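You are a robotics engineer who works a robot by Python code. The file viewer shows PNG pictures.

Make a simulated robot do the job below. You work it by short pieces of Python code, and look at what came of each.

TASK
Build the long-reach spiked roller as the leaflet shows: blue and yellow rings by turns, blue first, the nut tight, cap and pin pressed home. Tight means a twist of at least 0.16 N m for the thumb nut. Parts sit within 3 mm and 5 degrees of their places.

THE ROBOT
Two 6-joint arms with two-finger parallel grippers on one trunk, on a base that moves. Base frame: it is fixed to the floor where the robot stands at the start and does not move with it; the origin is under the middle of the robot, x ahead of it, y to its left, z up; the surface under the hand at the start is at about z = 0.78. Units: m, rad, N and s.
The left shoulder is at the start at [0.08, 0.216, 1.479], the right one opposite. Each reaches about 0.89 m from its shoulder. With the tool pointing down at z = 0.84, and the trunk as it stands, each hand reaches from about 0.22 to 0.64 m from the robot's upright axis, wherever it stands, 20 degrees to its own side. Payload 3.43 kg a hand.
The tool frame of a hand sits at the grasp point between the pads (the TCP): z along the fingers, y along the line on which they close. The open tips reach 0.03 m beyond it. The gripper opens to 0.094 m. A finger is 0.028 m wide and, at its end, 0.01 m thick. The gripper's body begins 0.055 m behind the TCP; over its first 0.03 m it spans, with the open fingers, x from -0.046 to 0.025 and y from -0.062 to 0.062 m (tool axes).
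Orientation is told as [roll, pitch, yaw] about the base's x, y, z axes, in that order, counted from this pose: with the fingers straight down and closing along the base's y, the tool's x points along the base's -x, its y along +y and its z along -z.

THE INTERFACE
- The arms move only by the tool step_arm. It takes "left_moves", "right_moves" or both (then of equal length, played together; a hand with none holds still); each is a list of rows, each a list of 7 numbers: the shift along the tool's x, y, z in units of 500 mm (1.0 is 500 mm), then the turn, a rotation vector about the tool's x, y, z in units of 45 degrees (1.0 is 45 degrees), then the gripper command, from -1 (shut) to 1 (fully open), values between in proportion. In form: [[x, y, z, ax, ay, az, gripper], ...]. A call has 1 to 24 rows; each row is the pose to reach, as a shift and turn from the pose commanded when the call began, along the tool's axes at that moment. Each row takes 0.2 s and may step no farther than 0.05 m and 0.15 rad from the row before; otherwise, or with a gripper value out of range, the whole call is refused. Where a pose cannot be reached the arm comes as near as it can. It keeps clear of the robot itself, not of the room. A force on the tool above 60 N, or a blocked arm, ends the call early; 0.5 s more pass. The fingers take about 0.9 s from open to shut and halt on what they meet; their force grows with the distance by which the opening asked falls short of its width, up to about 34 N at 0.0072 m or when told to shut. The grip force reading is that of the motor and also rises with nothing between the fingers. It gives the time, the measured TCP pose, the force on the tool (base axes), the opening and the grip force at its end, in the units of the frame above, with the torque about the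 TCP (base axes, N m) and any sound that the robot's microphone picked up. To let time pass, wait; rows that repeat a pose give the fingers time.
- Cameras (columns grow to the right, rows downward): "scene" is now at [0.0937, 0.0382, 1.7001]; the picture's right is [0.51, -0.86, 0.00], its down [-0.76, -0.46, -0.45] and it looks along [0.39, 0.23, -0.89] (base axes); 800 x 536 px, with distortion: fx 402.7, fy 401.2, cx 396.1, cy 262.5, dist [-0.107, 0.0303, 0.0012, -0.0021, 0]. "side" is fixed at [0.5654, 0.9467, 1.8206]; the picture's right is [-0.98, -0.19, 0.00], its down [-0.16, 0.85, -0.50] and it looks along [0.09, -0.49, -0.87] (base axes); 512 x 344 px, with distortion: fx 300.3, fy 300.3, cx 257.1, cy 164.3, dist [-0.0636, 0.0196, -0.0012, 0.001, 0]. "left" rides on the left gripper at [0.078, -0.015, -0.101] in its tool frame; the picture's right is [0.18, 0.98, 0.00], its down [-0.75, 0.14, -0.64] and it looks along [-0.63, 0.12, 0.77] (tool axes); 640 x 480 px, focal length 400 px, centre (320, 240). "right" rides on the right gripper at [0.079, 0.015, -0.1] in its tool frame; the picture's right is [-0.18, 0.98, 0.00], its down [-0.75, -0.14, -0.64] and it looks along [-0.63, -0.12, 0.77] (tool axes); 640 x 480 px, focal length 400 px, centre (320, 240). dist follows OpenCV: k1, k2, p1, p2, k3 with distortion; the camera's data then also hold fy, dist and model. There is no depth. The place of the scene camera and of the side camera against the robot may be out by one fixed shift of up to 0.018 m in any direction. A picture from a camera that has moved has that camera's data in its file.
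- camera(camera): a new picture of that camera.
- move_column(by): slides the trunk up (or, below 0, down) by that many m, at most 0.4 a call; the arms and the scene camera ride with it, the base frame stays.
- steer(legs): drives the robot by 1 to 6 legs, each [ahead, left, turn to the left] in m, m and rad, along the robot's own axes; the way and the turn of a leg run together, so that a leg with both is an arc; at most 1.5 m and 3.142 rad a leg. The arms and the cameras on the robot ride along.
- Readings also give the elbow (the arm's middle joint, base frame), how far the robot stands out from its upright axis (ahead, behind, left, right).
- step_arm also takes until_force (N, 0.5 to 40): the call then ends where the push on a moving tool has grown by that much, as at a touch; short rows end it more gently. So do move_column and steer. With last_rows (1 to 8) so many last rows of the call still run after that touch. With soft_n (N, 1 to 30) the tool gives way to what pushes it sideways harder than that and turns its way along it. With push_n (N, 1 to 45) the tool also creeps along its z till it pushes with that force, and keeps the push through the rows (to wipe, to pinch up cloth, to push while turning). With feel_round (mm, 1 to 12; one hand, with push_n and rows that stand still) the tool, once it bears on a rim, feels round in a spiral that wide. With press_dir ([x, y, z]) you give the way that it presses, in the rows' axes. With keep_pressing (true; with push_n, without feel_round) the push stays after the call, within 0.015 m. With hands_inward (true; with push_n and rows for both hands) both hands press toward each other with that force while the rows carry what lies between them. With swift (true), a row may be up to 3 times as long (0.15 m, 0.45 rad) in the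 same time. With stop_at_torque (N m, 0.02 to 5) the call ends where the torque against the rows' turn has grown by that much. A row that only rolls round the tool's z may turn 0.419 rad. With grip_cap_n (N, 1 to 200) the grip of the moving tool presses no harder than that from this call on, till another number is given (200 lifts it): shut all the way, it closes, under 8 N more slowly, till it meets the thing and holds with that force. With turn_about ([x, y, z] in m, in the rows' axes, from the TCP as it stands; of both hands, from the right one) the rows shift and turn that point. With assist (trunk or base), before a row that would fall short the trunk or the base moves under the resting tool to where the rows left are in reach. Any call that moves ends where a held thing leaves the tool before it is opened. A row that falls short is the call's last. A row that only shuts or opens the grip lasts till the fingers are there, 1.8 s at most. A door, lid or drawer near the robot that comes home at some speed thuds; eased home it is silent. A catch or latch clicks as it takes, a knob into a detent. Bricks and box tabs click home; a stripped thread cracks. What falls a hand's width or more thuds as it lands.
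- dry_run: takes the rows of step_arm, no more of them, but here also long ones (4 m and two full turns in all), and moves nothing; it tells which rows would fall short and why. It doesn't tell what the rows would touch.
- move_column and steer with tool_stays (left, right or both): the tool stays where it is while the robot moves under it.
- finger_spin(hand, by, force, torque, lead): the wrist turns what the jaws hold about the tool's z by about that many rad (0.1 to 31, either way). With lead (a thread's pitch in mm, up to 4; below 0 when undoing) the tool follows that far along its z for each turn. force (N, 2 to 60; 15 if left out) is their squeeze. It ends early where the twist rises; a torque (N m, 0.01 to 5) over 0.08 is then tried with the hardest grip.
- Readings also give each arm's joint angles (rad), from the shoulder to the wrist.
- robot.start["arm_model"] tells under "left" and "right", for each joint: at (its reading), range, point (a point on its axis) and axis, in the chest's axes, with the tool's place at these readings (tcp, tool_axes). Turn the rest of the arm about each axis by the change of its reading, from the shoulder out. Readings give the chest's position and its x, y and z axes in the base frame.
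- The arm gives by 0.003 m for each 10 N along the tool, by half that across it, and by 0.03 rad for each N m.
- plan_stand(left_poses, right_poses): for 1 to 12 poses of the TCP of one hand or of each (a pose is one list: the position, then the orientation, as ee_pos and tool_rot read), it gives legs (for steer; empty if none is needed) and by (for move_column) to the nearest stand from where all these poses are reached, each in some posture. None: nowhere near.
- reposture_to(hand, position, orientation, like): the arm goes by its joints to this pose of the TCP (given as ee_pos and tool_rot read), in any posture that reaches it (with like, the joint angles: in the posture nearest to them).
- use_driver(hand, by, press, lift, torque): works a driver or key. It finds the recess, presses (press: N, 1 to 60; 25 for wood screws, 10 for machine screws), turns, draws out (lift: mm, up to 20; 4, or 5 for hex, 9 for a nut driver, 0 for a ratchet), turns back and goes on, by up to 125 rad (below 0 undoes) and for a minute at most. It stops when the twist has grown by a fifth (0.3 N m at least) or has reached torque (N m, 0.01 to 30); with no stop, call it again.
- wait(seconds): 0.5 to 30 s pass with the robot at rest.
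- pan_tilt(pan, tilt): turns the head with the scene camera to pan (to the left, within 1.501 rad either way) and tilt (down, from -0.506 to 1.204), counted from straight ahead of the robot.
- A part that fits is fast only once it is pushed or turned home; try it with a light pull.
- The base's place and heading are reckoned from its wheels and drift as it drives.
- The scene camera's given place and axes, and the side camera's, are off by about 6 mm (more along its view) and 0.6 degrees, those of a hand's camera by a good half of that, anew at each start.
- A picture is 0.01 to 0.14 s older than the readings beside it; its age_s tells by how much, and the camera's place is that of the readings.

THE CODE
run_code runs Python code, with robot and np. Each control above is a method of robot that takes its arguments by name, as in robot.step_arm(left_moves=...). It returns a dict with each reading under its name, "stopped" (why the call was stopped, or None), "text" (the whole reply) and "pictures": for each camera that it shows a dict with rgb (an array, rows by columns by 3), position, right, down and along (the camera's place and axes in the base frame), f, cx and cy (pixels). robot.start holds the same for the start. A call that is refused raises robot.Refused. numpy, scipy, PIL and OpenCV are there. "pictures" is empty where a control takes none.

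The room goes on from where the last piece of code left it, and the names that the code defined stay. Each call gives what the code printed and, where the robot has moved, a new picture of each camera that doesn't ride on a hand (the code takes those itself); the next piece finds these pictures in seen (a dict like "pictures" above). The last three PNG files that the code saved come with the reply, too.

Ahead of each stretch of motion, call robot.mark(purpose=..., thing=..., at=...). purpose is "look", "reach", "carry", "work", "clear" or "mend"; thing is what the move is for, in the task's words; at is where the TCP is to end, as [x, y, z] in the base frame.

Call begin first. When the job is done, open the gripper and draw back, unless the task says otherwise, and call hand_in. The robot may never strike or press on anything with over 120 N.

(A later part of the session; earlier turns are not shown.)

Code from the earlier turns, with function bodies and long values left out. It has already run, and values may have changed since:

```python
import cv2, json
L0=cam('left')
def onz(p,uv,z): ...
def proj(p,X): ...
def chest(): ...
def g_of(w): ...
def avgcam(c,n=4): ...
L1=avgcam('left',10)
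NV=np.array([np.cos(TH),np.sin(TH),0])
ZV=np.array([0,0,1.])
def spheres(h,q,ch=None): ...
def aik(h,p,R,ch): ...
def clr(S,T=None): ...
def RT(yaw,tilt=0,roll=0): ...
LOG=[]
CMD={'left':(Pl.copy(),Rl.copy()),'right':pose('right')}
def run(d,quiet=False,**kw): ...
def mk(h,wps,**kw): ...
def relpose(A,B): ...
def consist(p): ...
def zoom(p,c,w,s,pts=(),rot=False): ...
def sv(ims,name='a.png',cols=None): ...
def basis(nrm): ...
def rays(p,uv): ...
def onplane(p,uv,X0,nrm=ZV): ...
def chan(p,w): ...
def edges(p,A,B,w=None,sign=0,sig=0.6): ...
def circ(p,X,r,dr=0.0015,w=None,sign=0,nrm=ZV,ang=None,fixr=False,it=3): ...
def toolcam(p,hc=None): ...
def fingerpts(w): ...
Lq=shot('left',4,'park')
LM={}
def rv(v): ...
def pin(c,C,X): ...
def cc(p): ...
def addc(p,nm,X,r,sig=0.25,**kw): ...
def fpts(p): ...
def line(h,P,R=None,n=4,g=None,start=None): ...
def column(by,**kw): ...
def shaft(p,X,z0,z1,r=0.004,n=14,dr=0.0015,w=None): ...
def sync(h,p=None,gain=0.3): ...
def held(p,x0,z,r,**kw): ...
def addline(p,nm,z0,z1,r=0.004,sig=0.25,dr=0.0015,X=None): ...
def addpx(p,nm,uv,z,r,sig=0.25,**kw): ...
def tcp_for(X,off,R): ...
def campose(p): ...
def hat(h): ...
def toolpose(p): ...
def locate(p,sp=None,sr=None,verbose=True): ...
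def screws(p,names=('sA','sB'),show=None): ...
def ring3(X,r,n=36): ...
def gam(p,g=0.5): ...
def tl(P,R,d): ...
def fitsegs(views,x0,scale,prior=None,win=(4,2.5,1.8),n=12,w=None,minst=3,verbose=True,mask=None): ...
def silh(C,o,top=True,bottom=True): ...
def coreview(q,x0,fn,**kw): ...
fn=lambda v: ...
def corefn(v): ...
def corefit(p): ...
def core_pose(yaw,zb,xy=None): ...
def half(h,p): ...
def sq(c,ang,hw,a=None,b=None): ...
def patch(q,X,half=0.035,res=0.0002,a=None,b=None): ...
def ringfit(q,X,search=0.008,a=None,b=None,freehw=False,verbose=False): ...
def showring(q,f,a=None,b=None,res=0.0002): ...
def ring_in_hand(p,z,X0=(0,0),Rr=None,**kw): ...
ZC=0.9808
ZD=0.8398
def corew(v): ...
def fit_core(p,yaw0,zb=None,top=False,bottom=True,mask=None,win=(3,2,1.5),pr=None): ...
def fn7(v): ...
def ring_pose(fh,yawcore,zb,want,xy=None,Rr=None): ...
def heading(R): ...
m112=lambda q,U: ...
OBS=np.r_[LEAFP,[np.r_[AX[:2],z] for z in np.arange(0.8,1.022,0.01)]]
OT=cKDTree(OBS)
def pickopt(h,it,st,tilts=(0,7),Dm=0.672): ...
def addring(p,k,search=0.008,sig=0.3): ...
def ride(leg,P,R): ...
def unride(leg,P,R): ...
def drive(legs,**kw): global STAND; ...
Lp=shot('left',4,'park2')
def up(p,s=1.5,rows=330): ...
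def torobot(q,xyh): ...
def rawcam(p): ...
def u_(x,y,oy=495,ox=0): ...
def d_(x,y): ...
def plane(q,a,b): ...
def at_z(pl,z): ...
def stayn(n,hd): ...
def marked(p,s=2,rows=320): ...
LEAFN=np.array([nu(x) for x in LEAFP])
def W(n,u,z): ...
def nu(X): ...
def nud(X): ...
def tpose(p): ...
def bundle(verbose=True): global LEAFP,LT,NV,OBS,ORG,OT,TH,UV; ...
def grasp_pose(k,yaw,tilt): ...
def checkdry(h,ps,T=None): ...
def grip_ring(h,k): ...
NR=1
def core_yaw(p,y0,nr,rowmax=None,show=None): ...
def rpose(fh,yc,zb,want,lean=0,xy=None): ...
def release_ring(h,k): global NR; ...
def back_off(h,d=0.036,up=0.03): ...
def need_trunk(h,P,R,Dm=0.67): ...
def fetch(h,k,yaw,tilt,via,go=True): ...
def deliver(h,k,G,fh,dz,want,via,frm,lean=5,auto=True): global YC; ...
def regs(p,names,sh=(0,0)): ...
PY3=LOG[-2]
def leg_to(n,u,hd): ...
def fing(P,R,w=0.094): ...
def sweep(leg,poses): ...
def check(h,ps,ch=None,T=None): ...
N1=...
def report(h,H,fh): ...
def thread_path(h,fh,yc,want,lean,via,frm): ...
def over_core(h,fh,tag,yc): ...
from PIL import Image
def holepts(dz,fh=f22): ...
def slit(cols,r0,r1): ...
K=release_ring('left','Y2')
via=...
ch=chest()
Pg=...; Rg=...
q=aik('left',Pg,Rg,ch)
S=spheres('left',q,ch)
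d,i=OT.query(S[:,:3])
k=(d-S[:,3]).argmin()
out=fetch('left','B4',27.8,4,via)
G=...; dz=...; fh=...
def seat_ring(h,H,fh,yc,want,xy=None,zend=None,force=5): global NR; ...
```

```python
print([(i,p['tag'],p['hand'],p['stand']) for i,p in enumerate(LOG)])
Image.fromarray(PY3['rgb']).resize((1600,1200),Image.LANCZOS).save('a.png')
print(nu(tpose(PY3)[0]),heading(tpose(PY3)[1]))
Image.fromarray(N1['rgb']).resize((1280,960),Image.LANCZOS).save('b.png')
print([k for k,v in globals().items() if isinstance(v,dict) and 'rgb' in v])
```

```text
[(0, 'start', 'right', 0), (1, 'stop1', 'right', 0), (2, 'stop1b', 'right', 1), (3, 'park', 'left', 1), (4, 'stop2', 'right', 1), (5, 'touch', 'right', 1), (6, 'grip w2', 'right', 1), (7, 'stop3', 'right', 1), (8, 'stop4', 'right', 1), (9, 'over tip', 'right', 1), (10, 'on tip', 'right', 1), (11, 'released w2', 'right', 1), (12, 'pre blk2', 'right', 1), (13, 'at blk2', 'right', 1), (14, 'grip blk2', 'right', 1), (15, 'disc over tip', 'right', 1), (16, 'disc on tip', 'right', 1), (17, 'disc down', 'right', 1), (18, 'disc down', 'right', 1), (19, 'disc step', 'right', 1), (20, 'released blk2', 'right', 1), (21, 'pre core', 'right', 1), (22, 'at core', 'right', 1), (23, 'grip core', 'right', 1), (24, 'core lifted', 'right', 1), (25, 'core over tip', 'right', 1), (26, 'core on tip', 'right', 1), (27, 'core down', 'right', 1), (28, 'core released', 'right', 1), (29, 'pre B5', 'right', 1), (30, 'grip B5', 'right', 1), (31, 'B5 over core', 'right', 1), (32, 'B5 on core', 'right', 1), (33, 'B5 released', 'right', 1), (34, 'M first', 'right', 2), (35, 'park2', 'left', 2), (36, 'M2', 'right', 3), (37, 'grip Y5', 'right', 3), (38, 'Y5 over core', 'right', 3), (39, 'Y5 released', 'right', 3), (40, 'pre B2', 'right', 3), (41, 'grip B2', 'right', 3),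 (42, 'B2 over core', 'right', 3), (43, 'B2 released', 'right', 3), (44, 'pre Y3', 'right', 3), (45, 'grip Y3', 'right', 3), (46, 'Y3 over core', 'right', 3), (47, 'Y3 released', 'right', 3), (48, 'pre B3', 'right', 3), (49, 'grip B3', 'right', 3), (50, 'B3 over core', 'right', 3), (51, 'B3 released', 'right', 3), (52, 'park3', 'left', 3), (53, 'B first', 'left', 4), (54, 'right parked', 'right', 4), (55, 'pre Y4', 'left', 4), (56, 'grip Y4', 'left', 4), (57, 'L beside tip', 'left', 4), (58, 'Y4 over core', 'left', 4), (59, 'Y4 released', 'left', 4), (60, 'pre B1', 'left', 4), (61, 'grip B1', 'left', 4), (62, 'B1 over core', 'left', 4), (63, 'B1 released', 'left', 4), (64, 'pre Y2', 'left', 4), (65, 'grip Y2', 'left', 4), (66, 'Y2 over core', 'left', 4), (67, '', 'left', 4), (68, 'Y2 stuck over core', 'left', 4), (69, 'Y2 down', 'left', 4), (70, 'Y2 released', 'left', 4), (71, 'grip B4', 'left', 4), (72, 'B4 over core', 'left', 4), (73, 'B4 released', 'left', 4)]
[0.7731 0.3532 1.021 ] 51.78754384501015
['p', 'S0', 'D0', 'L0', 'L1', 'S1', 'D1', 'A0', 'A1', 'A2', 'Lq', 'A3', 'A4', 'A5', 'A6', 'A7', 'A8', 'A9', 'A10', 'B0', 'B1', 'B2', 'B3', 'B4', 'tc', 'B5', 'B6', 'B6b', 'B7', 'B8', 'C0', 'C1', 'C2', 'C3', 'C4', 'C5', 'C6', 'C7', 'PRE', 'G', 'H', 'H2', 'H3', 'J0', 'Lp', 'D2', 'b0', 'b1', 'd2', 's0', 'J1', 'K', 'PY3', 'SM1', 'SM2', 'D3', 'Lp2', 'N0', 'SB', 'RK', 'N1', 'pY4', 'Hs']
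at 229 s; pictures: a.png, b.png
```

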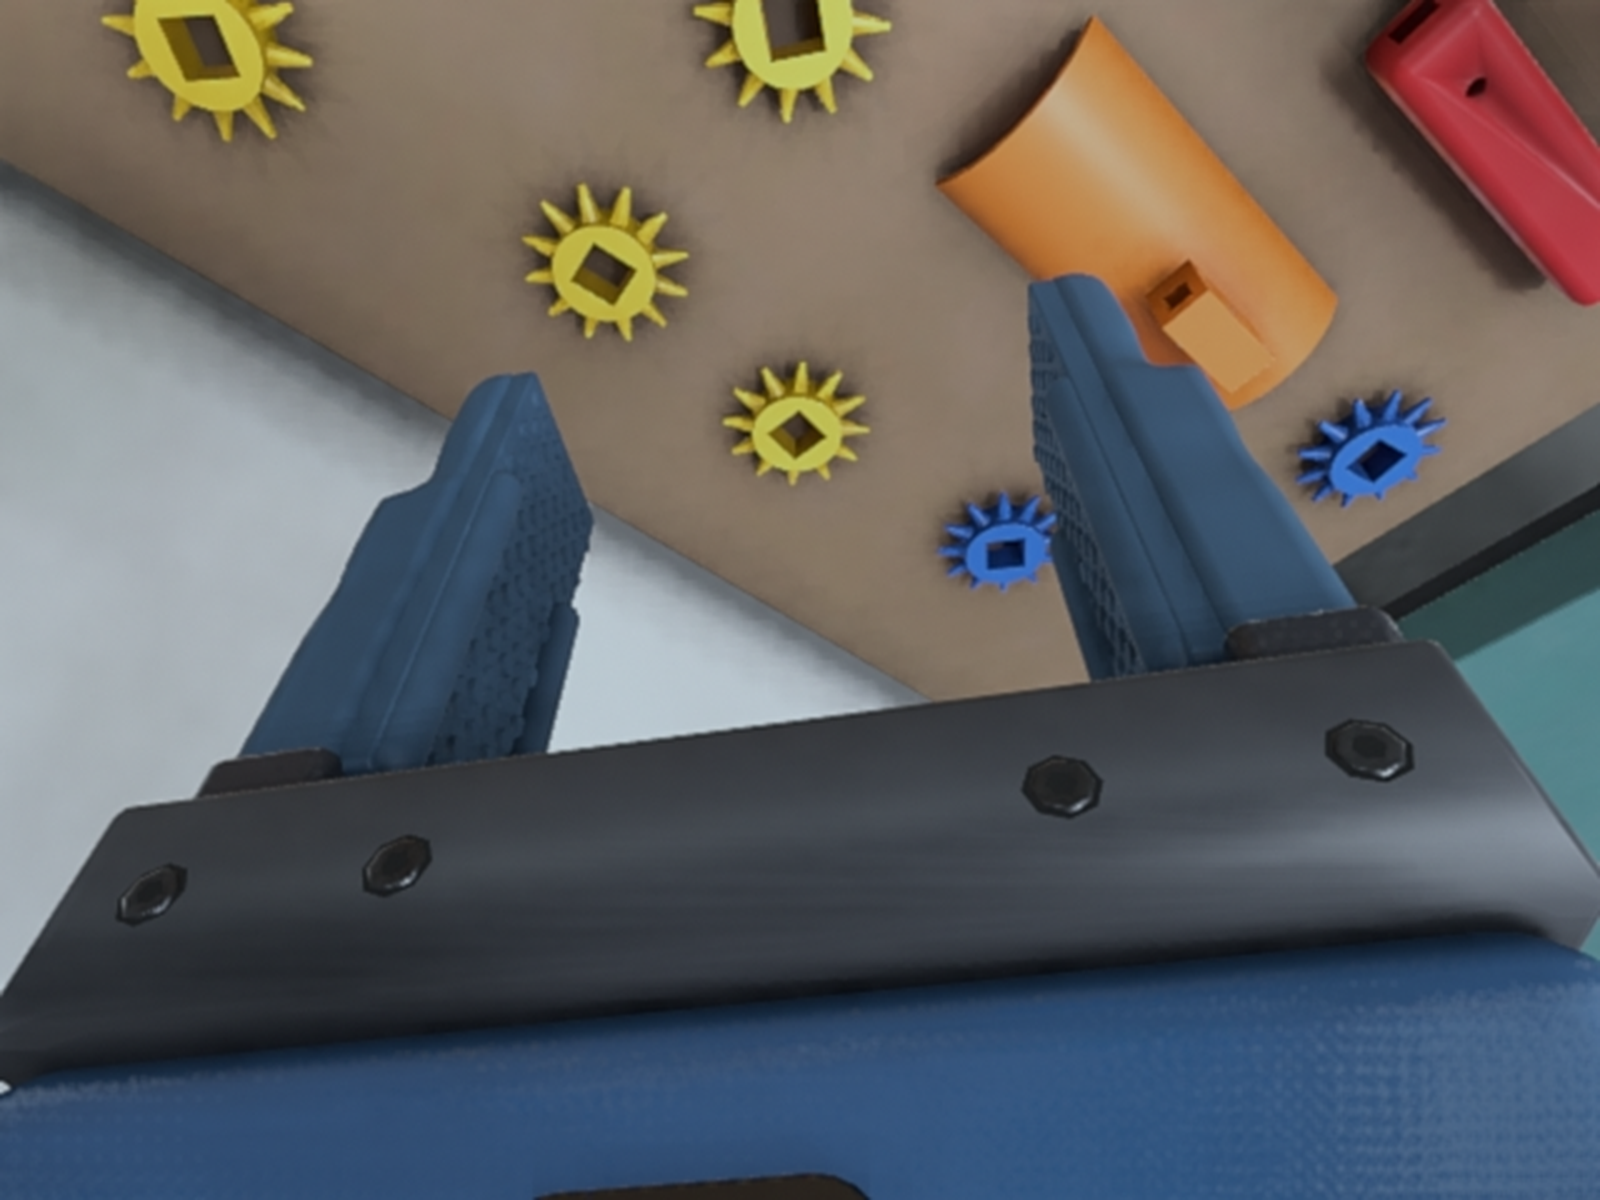

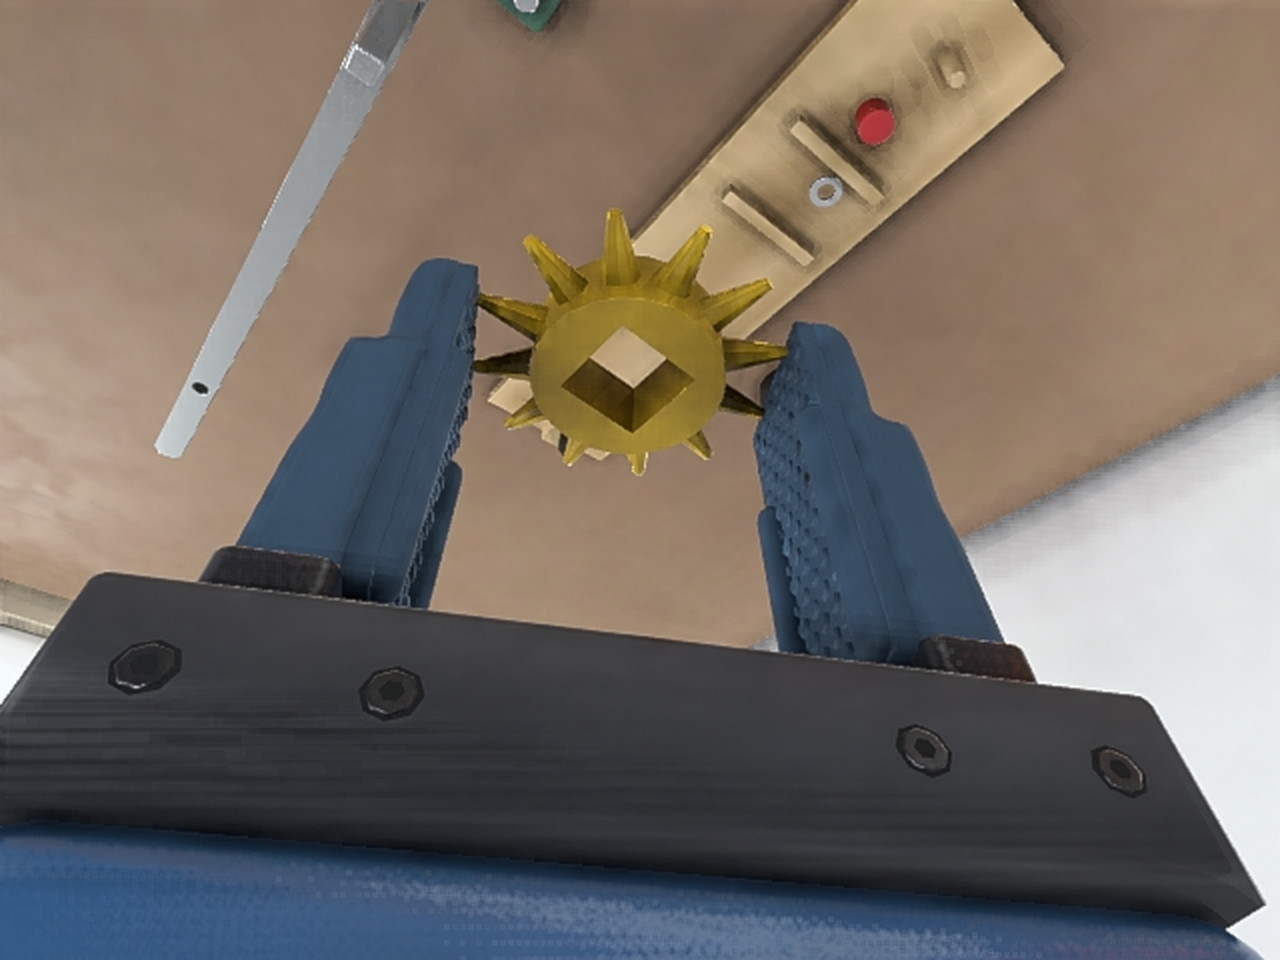

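```python
sv([cv2.resize(globals()[k]['rgb'],(640,480)) for k in ('S0','L0','L1','S1','Lq','Lp','Lp2','SM1','SM2')],'a.png',3)
print(np.round(np.array(LEAFN)[[0,-1]],3),len(LEAFN))
```

```text
[[0.349 0.621 0.781]
 [0.554 0.223 1.053]] 1032
at 229 s; pictures: a.png
```

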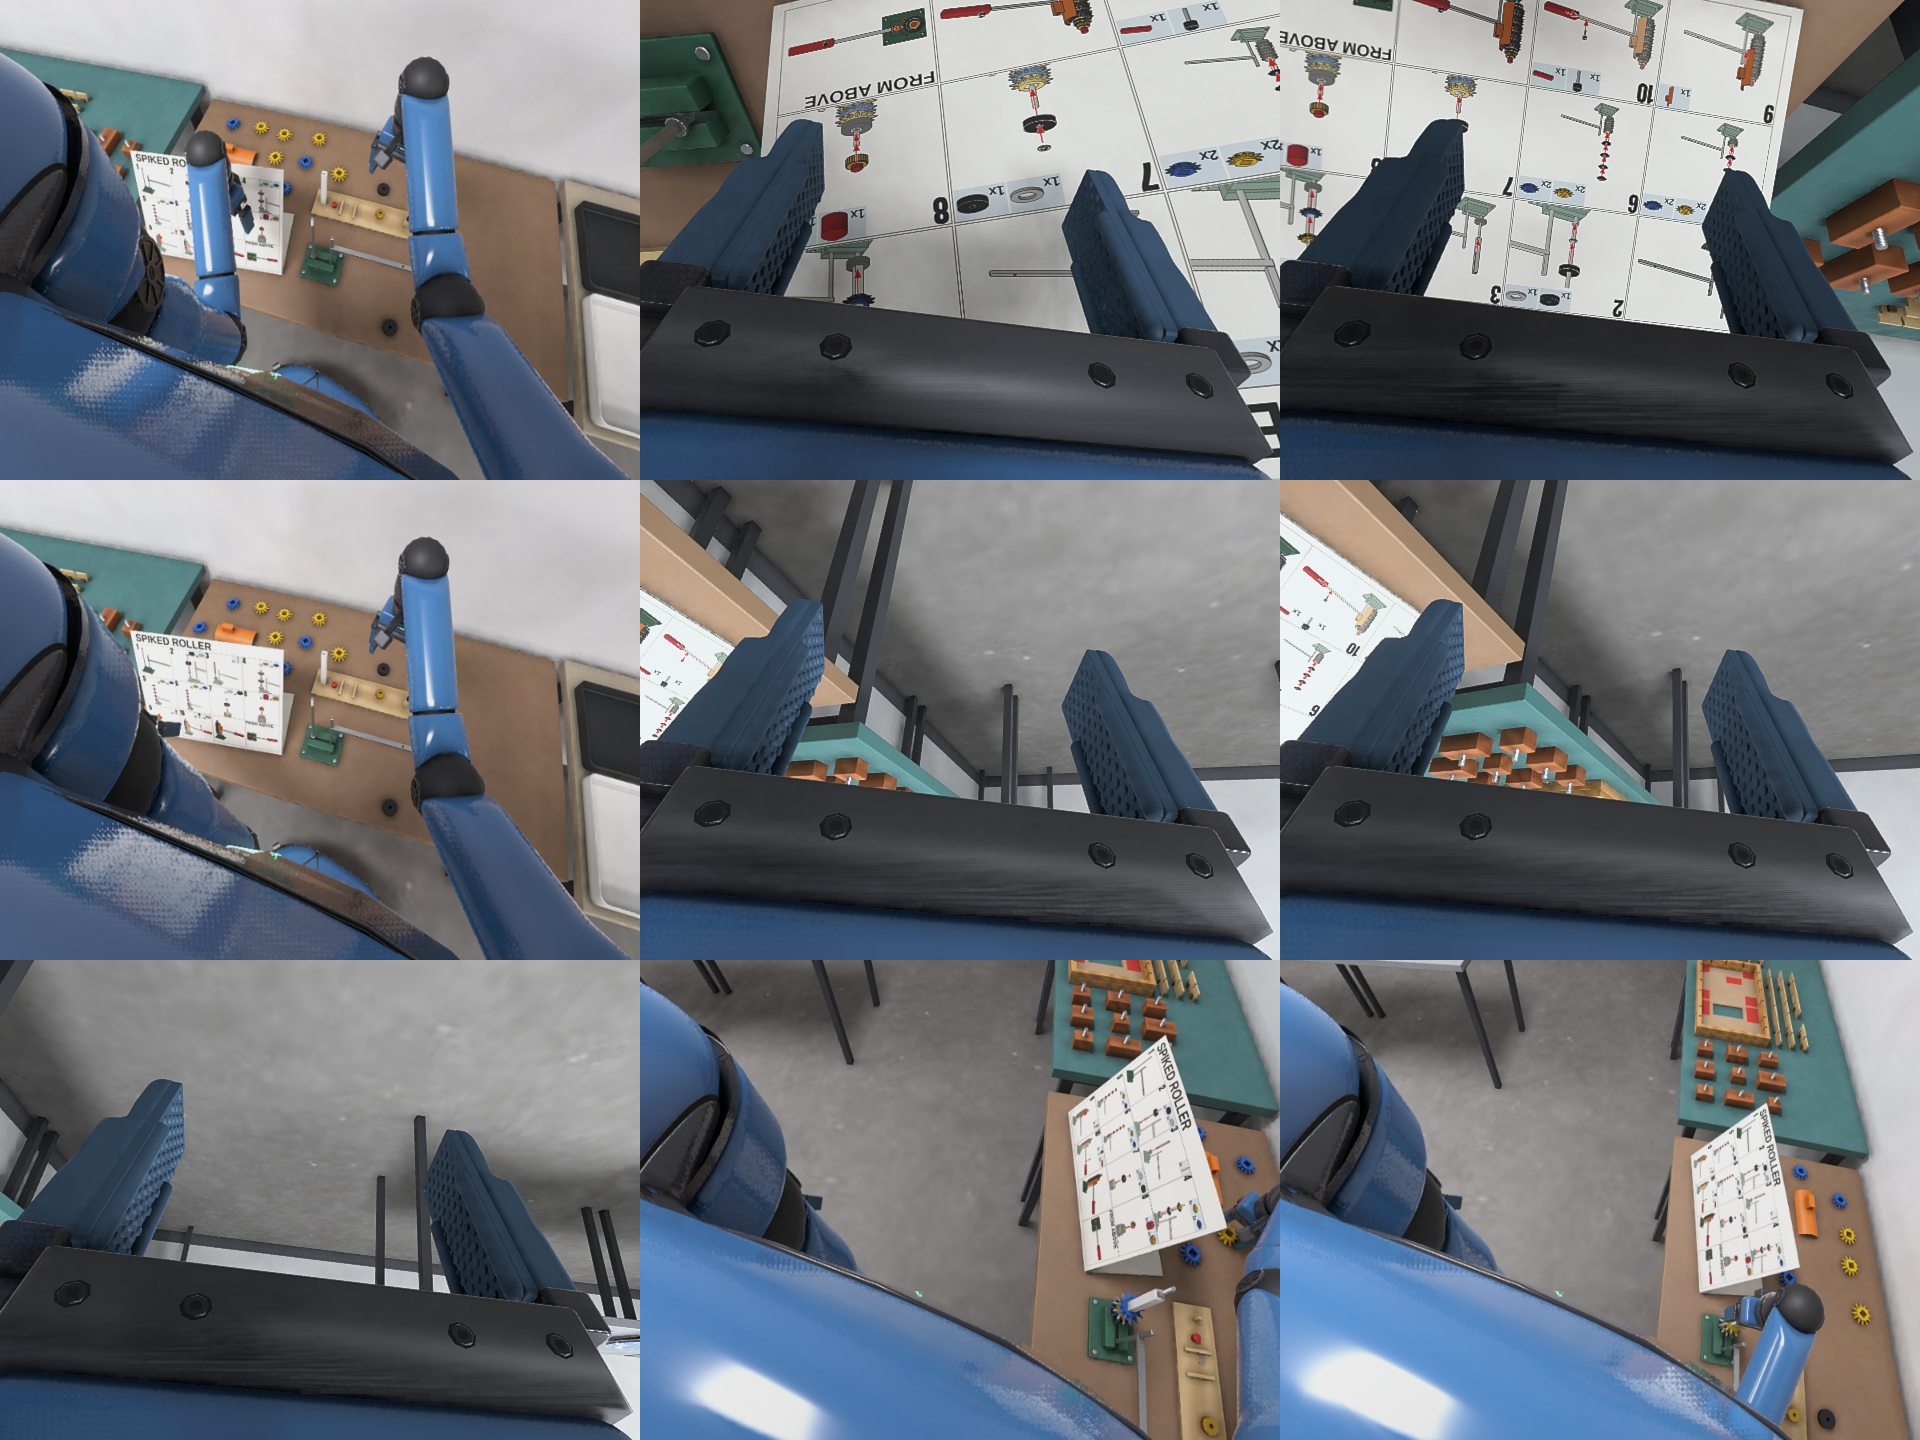

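```python
a=L1['rgb'][0:130,100:540][::-1,::-1];Image.fromarray(a).resize((1980,585),Image.LANCZOS).save('a.png')
a=L0['rgb'][0:120,130:640][::-1,::-1];Image.fromarray(a).resize((1989,468),Image.LANCZOS).save('b.png')
a=Lp['rgb'][60:270,0:140][::-1,::-1];b=Lq['rgb'][110:270,0:110][::-1,::-1]
sv([cv2.resize(a,None,fx=5,fy=5,interpolation=cv2.INTER_CUBIC),cv2.resize(b,None,fx=6,fy=6,interpolation=cv2.INTER_CUBIC)],'c.png')
```

```text
at 229 s; pictures: a.png, b.png, c.png
```

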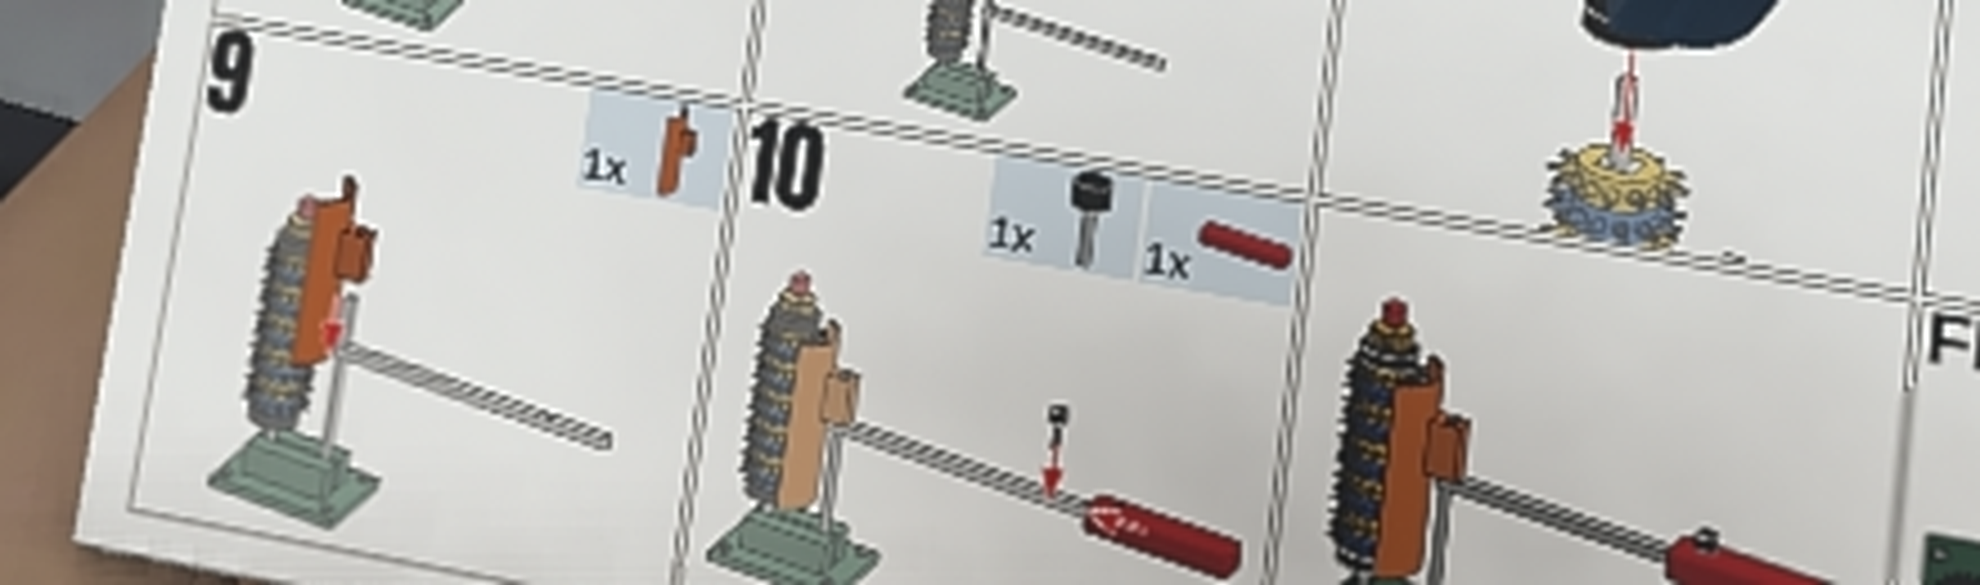

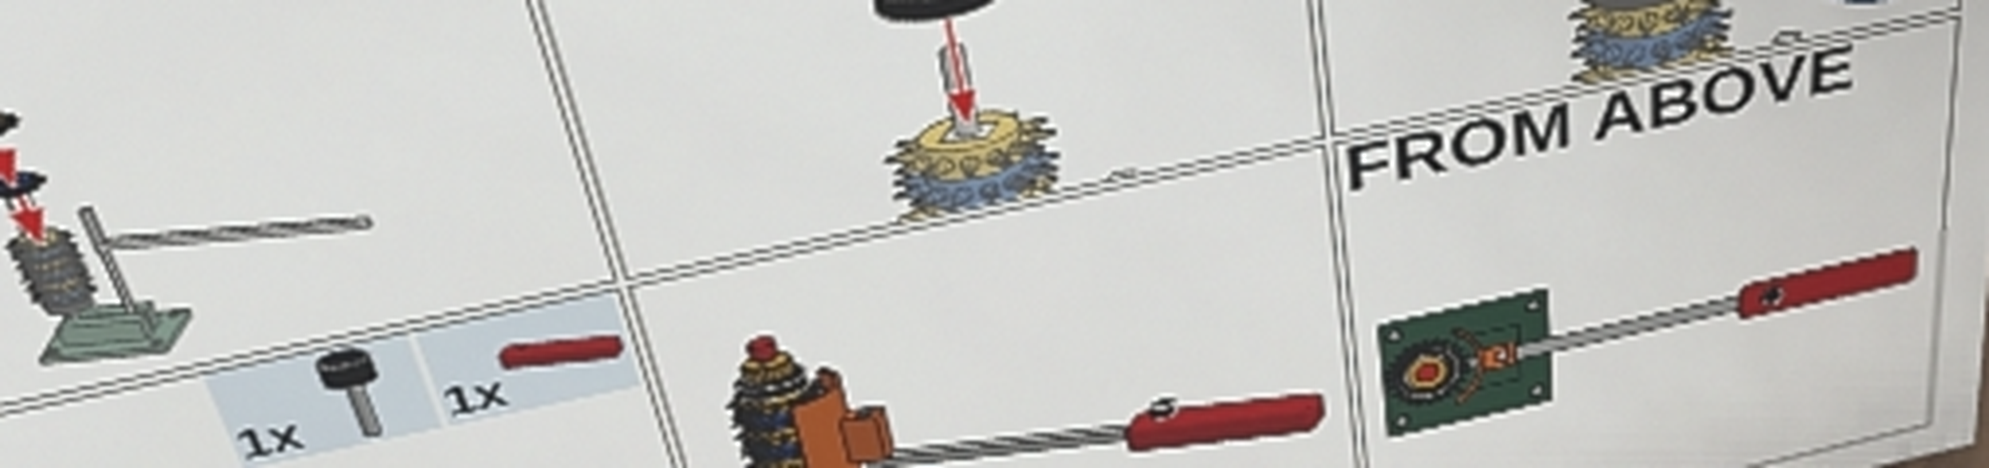

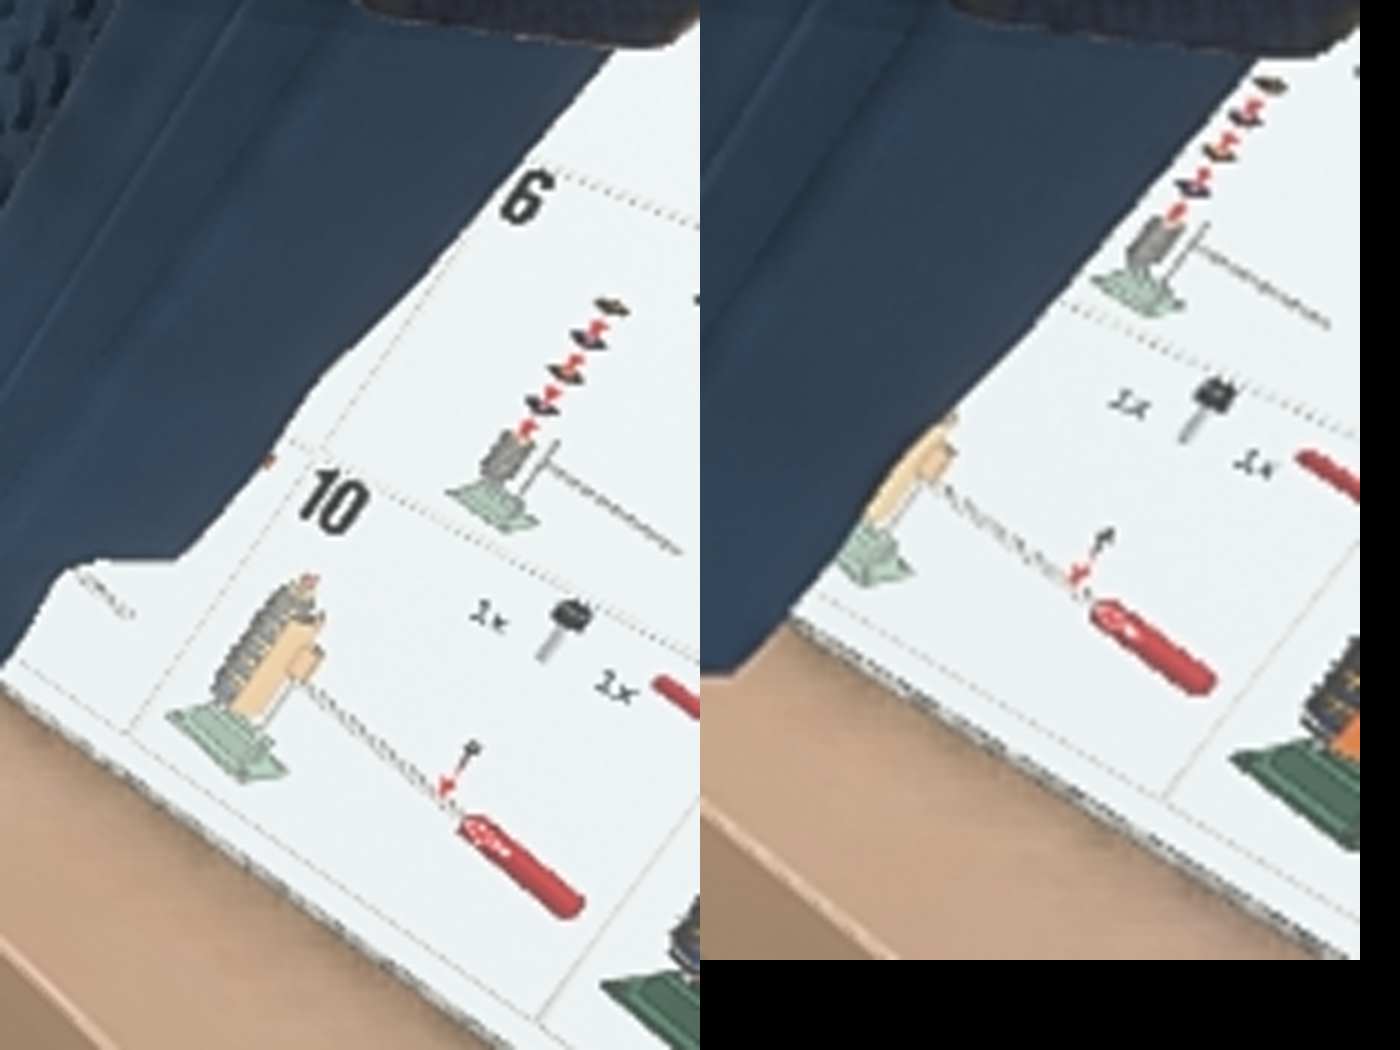

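```python
half('left',K)
out=fetch('left','Y1',21.9,5,[back_off('left',-0.036,0.03),(W(0.62,0.10,1.04),RT(-55,8),g_of(0.07)),(W(0.78,0.27,1.03),RT(-15,7),None),(W(0.865,0.42,0.95),RT(16,5),None)])
if out:
    G,fh,dz=out;sv([zoom(G,(318,190),130,3,fh['E']),cv2.resize(LOG[-2]['rgb'],None,fx=1.6,fy=1.6)])
```

```text
trunk -0.058
clearance at grasp 0.053 [ 1.08  0.59  0.    0.62 -0.02 -1.12  0.21]
rows 19 leaflet clearance 0.033 at 0 max dq 0.21 q_end [ 1.08  0.59  0.    0.62 -0.02 -1.12  0.21]
  farthest toward wall 0.937
pre Y1 [0.8829 0.452  0.794 ] 81.8 error [ 2.2 -1.8] height -0.6
column None [0.0505, 0.3107, 1.4491] [-0.779, 0.061]
grip Y1 open 0.0555 F [-0.5, 0.3, 0.6] tcp [0.8784 0.4533 0.8137] expected [-0.0014 -0.0019  0.0199] held [-0.0014 -0.0002  0.0199] 29.84 hw 8.498
at 236 s; pictures: scene, side
```

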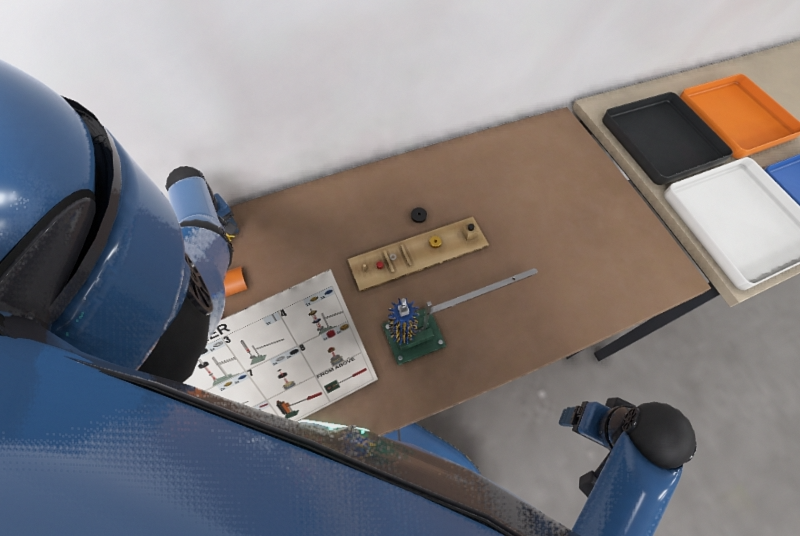

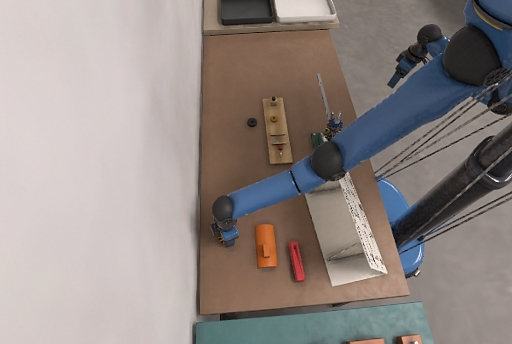

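```python
v=deliver('left','Y1',G,fh,dz,-62,lambda P,Rt:[(W(0.84,0.39,0.97),RT(8,6)),(W(0.75,0.25,1.045),RT(-22,8)),(W(0.62,0.125,1.066),Rt)],NV,lean=5)
```

```text
column None [0.0505, 0.3114, 1.504] [-0.837, 0.003]
place heading -62.5
rows 23 leaflet clearance 0.038 at 3 max dq 0.27 q_end [-0.22 -0.31  0.    2.23 -0.   -1.84  0.03]
  BAD sD [4.99 0.07]
  nut [3.99 0.04] [ 0.1 -0.1]
  tip seen [-0.24  0.72  0.  ] 0.08
locate Y1 over core [ 0.1 -0.4  0.4  0.2  0.2  0.1] res [ 0.3 -0.6 -0.2  0.5]
  in-hand change [-0.1  -0.02  0.01] 0.15
  ring underside - core top [-0.48 -0.55  1.53] yaw -2.33 lean [-0.2  -0.19]
t 243.6 stopped: None
  left [0.4088, 0.2498, 1.0] [  0.3  -4.7 -46.8] F [0.2, -0.6, -0.2] T [-0.01, 0.02, 0.01] open 0.0555 ff 19.9
  >> ["left joints allow a turn about the tool's z of: [2.967, -2.967]", 'stops so far: 1']
released Y1 []
fit [ 0.4689  0.1238 -1.2045  0.0076  0.9792  0.9808] sd [0.0007 0.001  0.7053 0.0001 0.0015 0.001 ] med res px 0.22 n 102
rings on 10
at 244 s; pictures: scene, side, a.png
```

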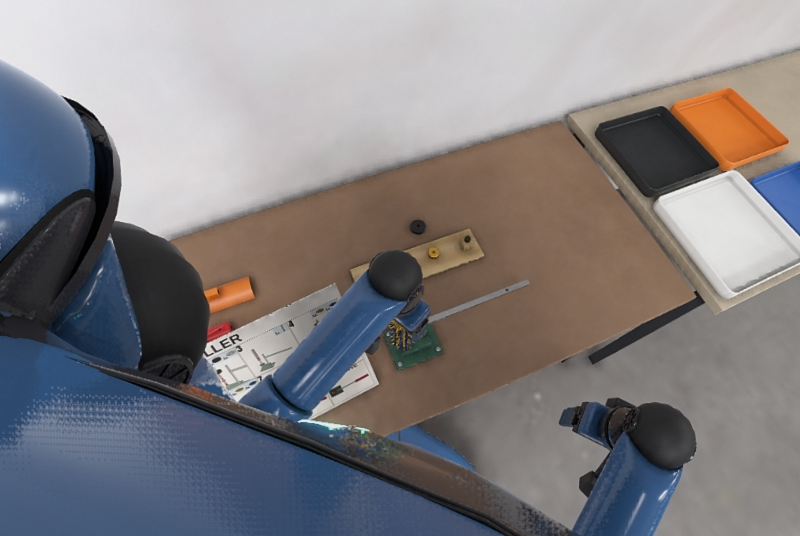

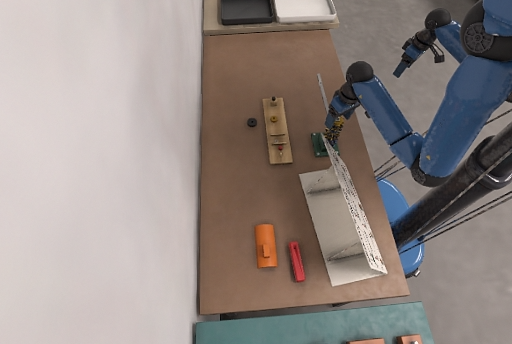

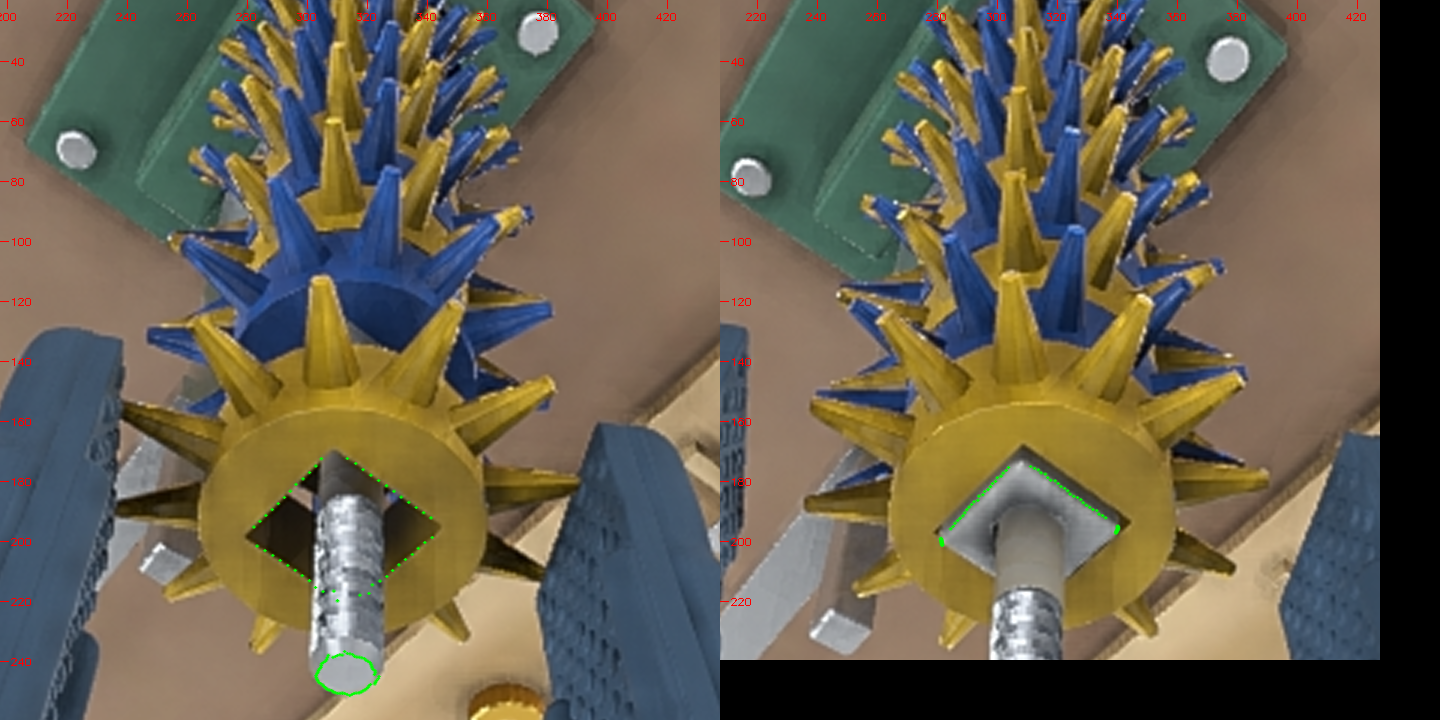

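```python
q=cc(PY3);f=lambda x,y:np.array([(x+.5)/2.5-.5,(y+.5)/2.5-.5])
for nm,pt in dict(a=(1094,17),b=(938,184),c=(1337,297)).items(): print(nm,nu(onz(q,f(*pt),0.782)))
for z in (0.805,0.81,0.815,0.82): print(z,[nu(onz(q,f(*pt),z))[:2].round(4).tolist() for pt in((1210,287),(1163,330),(1273,353),(1232,393))])
for z in (0.795,0.80): print(z,[nu(onz(q,f(*pt),z))[:2].round(4).tolist() for pt in((1189,261),(1147,300))])
print('pinhole',[nu(onz(q,f(1476,87),z)) for z in(0.798,0.802,0.806)])
SD=avgcam('side',8)
sv([zoom(PY3,(480,130),45,10),zoom(PY3,(590,45),50,9),zoom(SD,(278,255),40,11)],'a.png',2)
cands=[(i,p['tag'],proj(cc(p),W(0.75,0.52,0.81)).round(),proj(cc(p),W(0.65,0.52,0.80)).round()) for i,p in enumerate(LOG) if (W(0.7,0.52,0.8)-cc(p)['position'])@cc(p)['along']>0.05]
print([c for c in cands if (0<c[2][0]<640 and 0<c[2][1]<320) or (0<c[3][0]<640 and 0<c[3][1]<320)])
```

```text
a [0.7149 0.4259 0.782 ]
b [0.7803 0.4271 0.782 ]
c [0.7126 0.5685 0.782 ]
0.805 [[0.7389, 0.5136], [0.7589, 0.5153], [0.7384, 0.553], [0.7572, 0.5567]]
0.81 [[0.7385, 0.5101], [0.7581, 0.5118], [0.7379, 0.5489], [0.7565, 0.5526]]
0.815 [[0.738, 0.5066], [0.7573, 0.5083], [0.7375, 0.5448], [0.7557, 0.5485]]
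0.82 [[0.7375, 0.5032], [0.7565, 0.5048], [0.737, 0.5408], [0.755, 0.5443]]
0.795 [[0.7392, 0.5065], [0.7573, 0.5079]]
0.8 [[0.7388, 0.5033], [0.7565, 0.5046]]
pinhole [array([0.6503, 0.5224, 0.798 ]), array([0.6511, 0.5196, 0.802 ]), array([0.6518, 0.5168, 0.806 ])]
[(21, 'pre core', array([296., 304.]), array([369., 288.])), (24, 'core lifted', array([288., 311.]), array([363., 295.])), (25, 'core over tip', array([191., 223.]), array([247., 209.])), (26, 'core on tip', array([190., 237.]), array([248., 223.])), (27, 'core down', array([174., 327.]), array([241., 312.])), (28, 'core released', array([173., 328.]), array([241., 313.])), (44, 'pre Y3', array([478., 131.]), array([590.,  33.]))]
at 244 s; pictures: a.png
```

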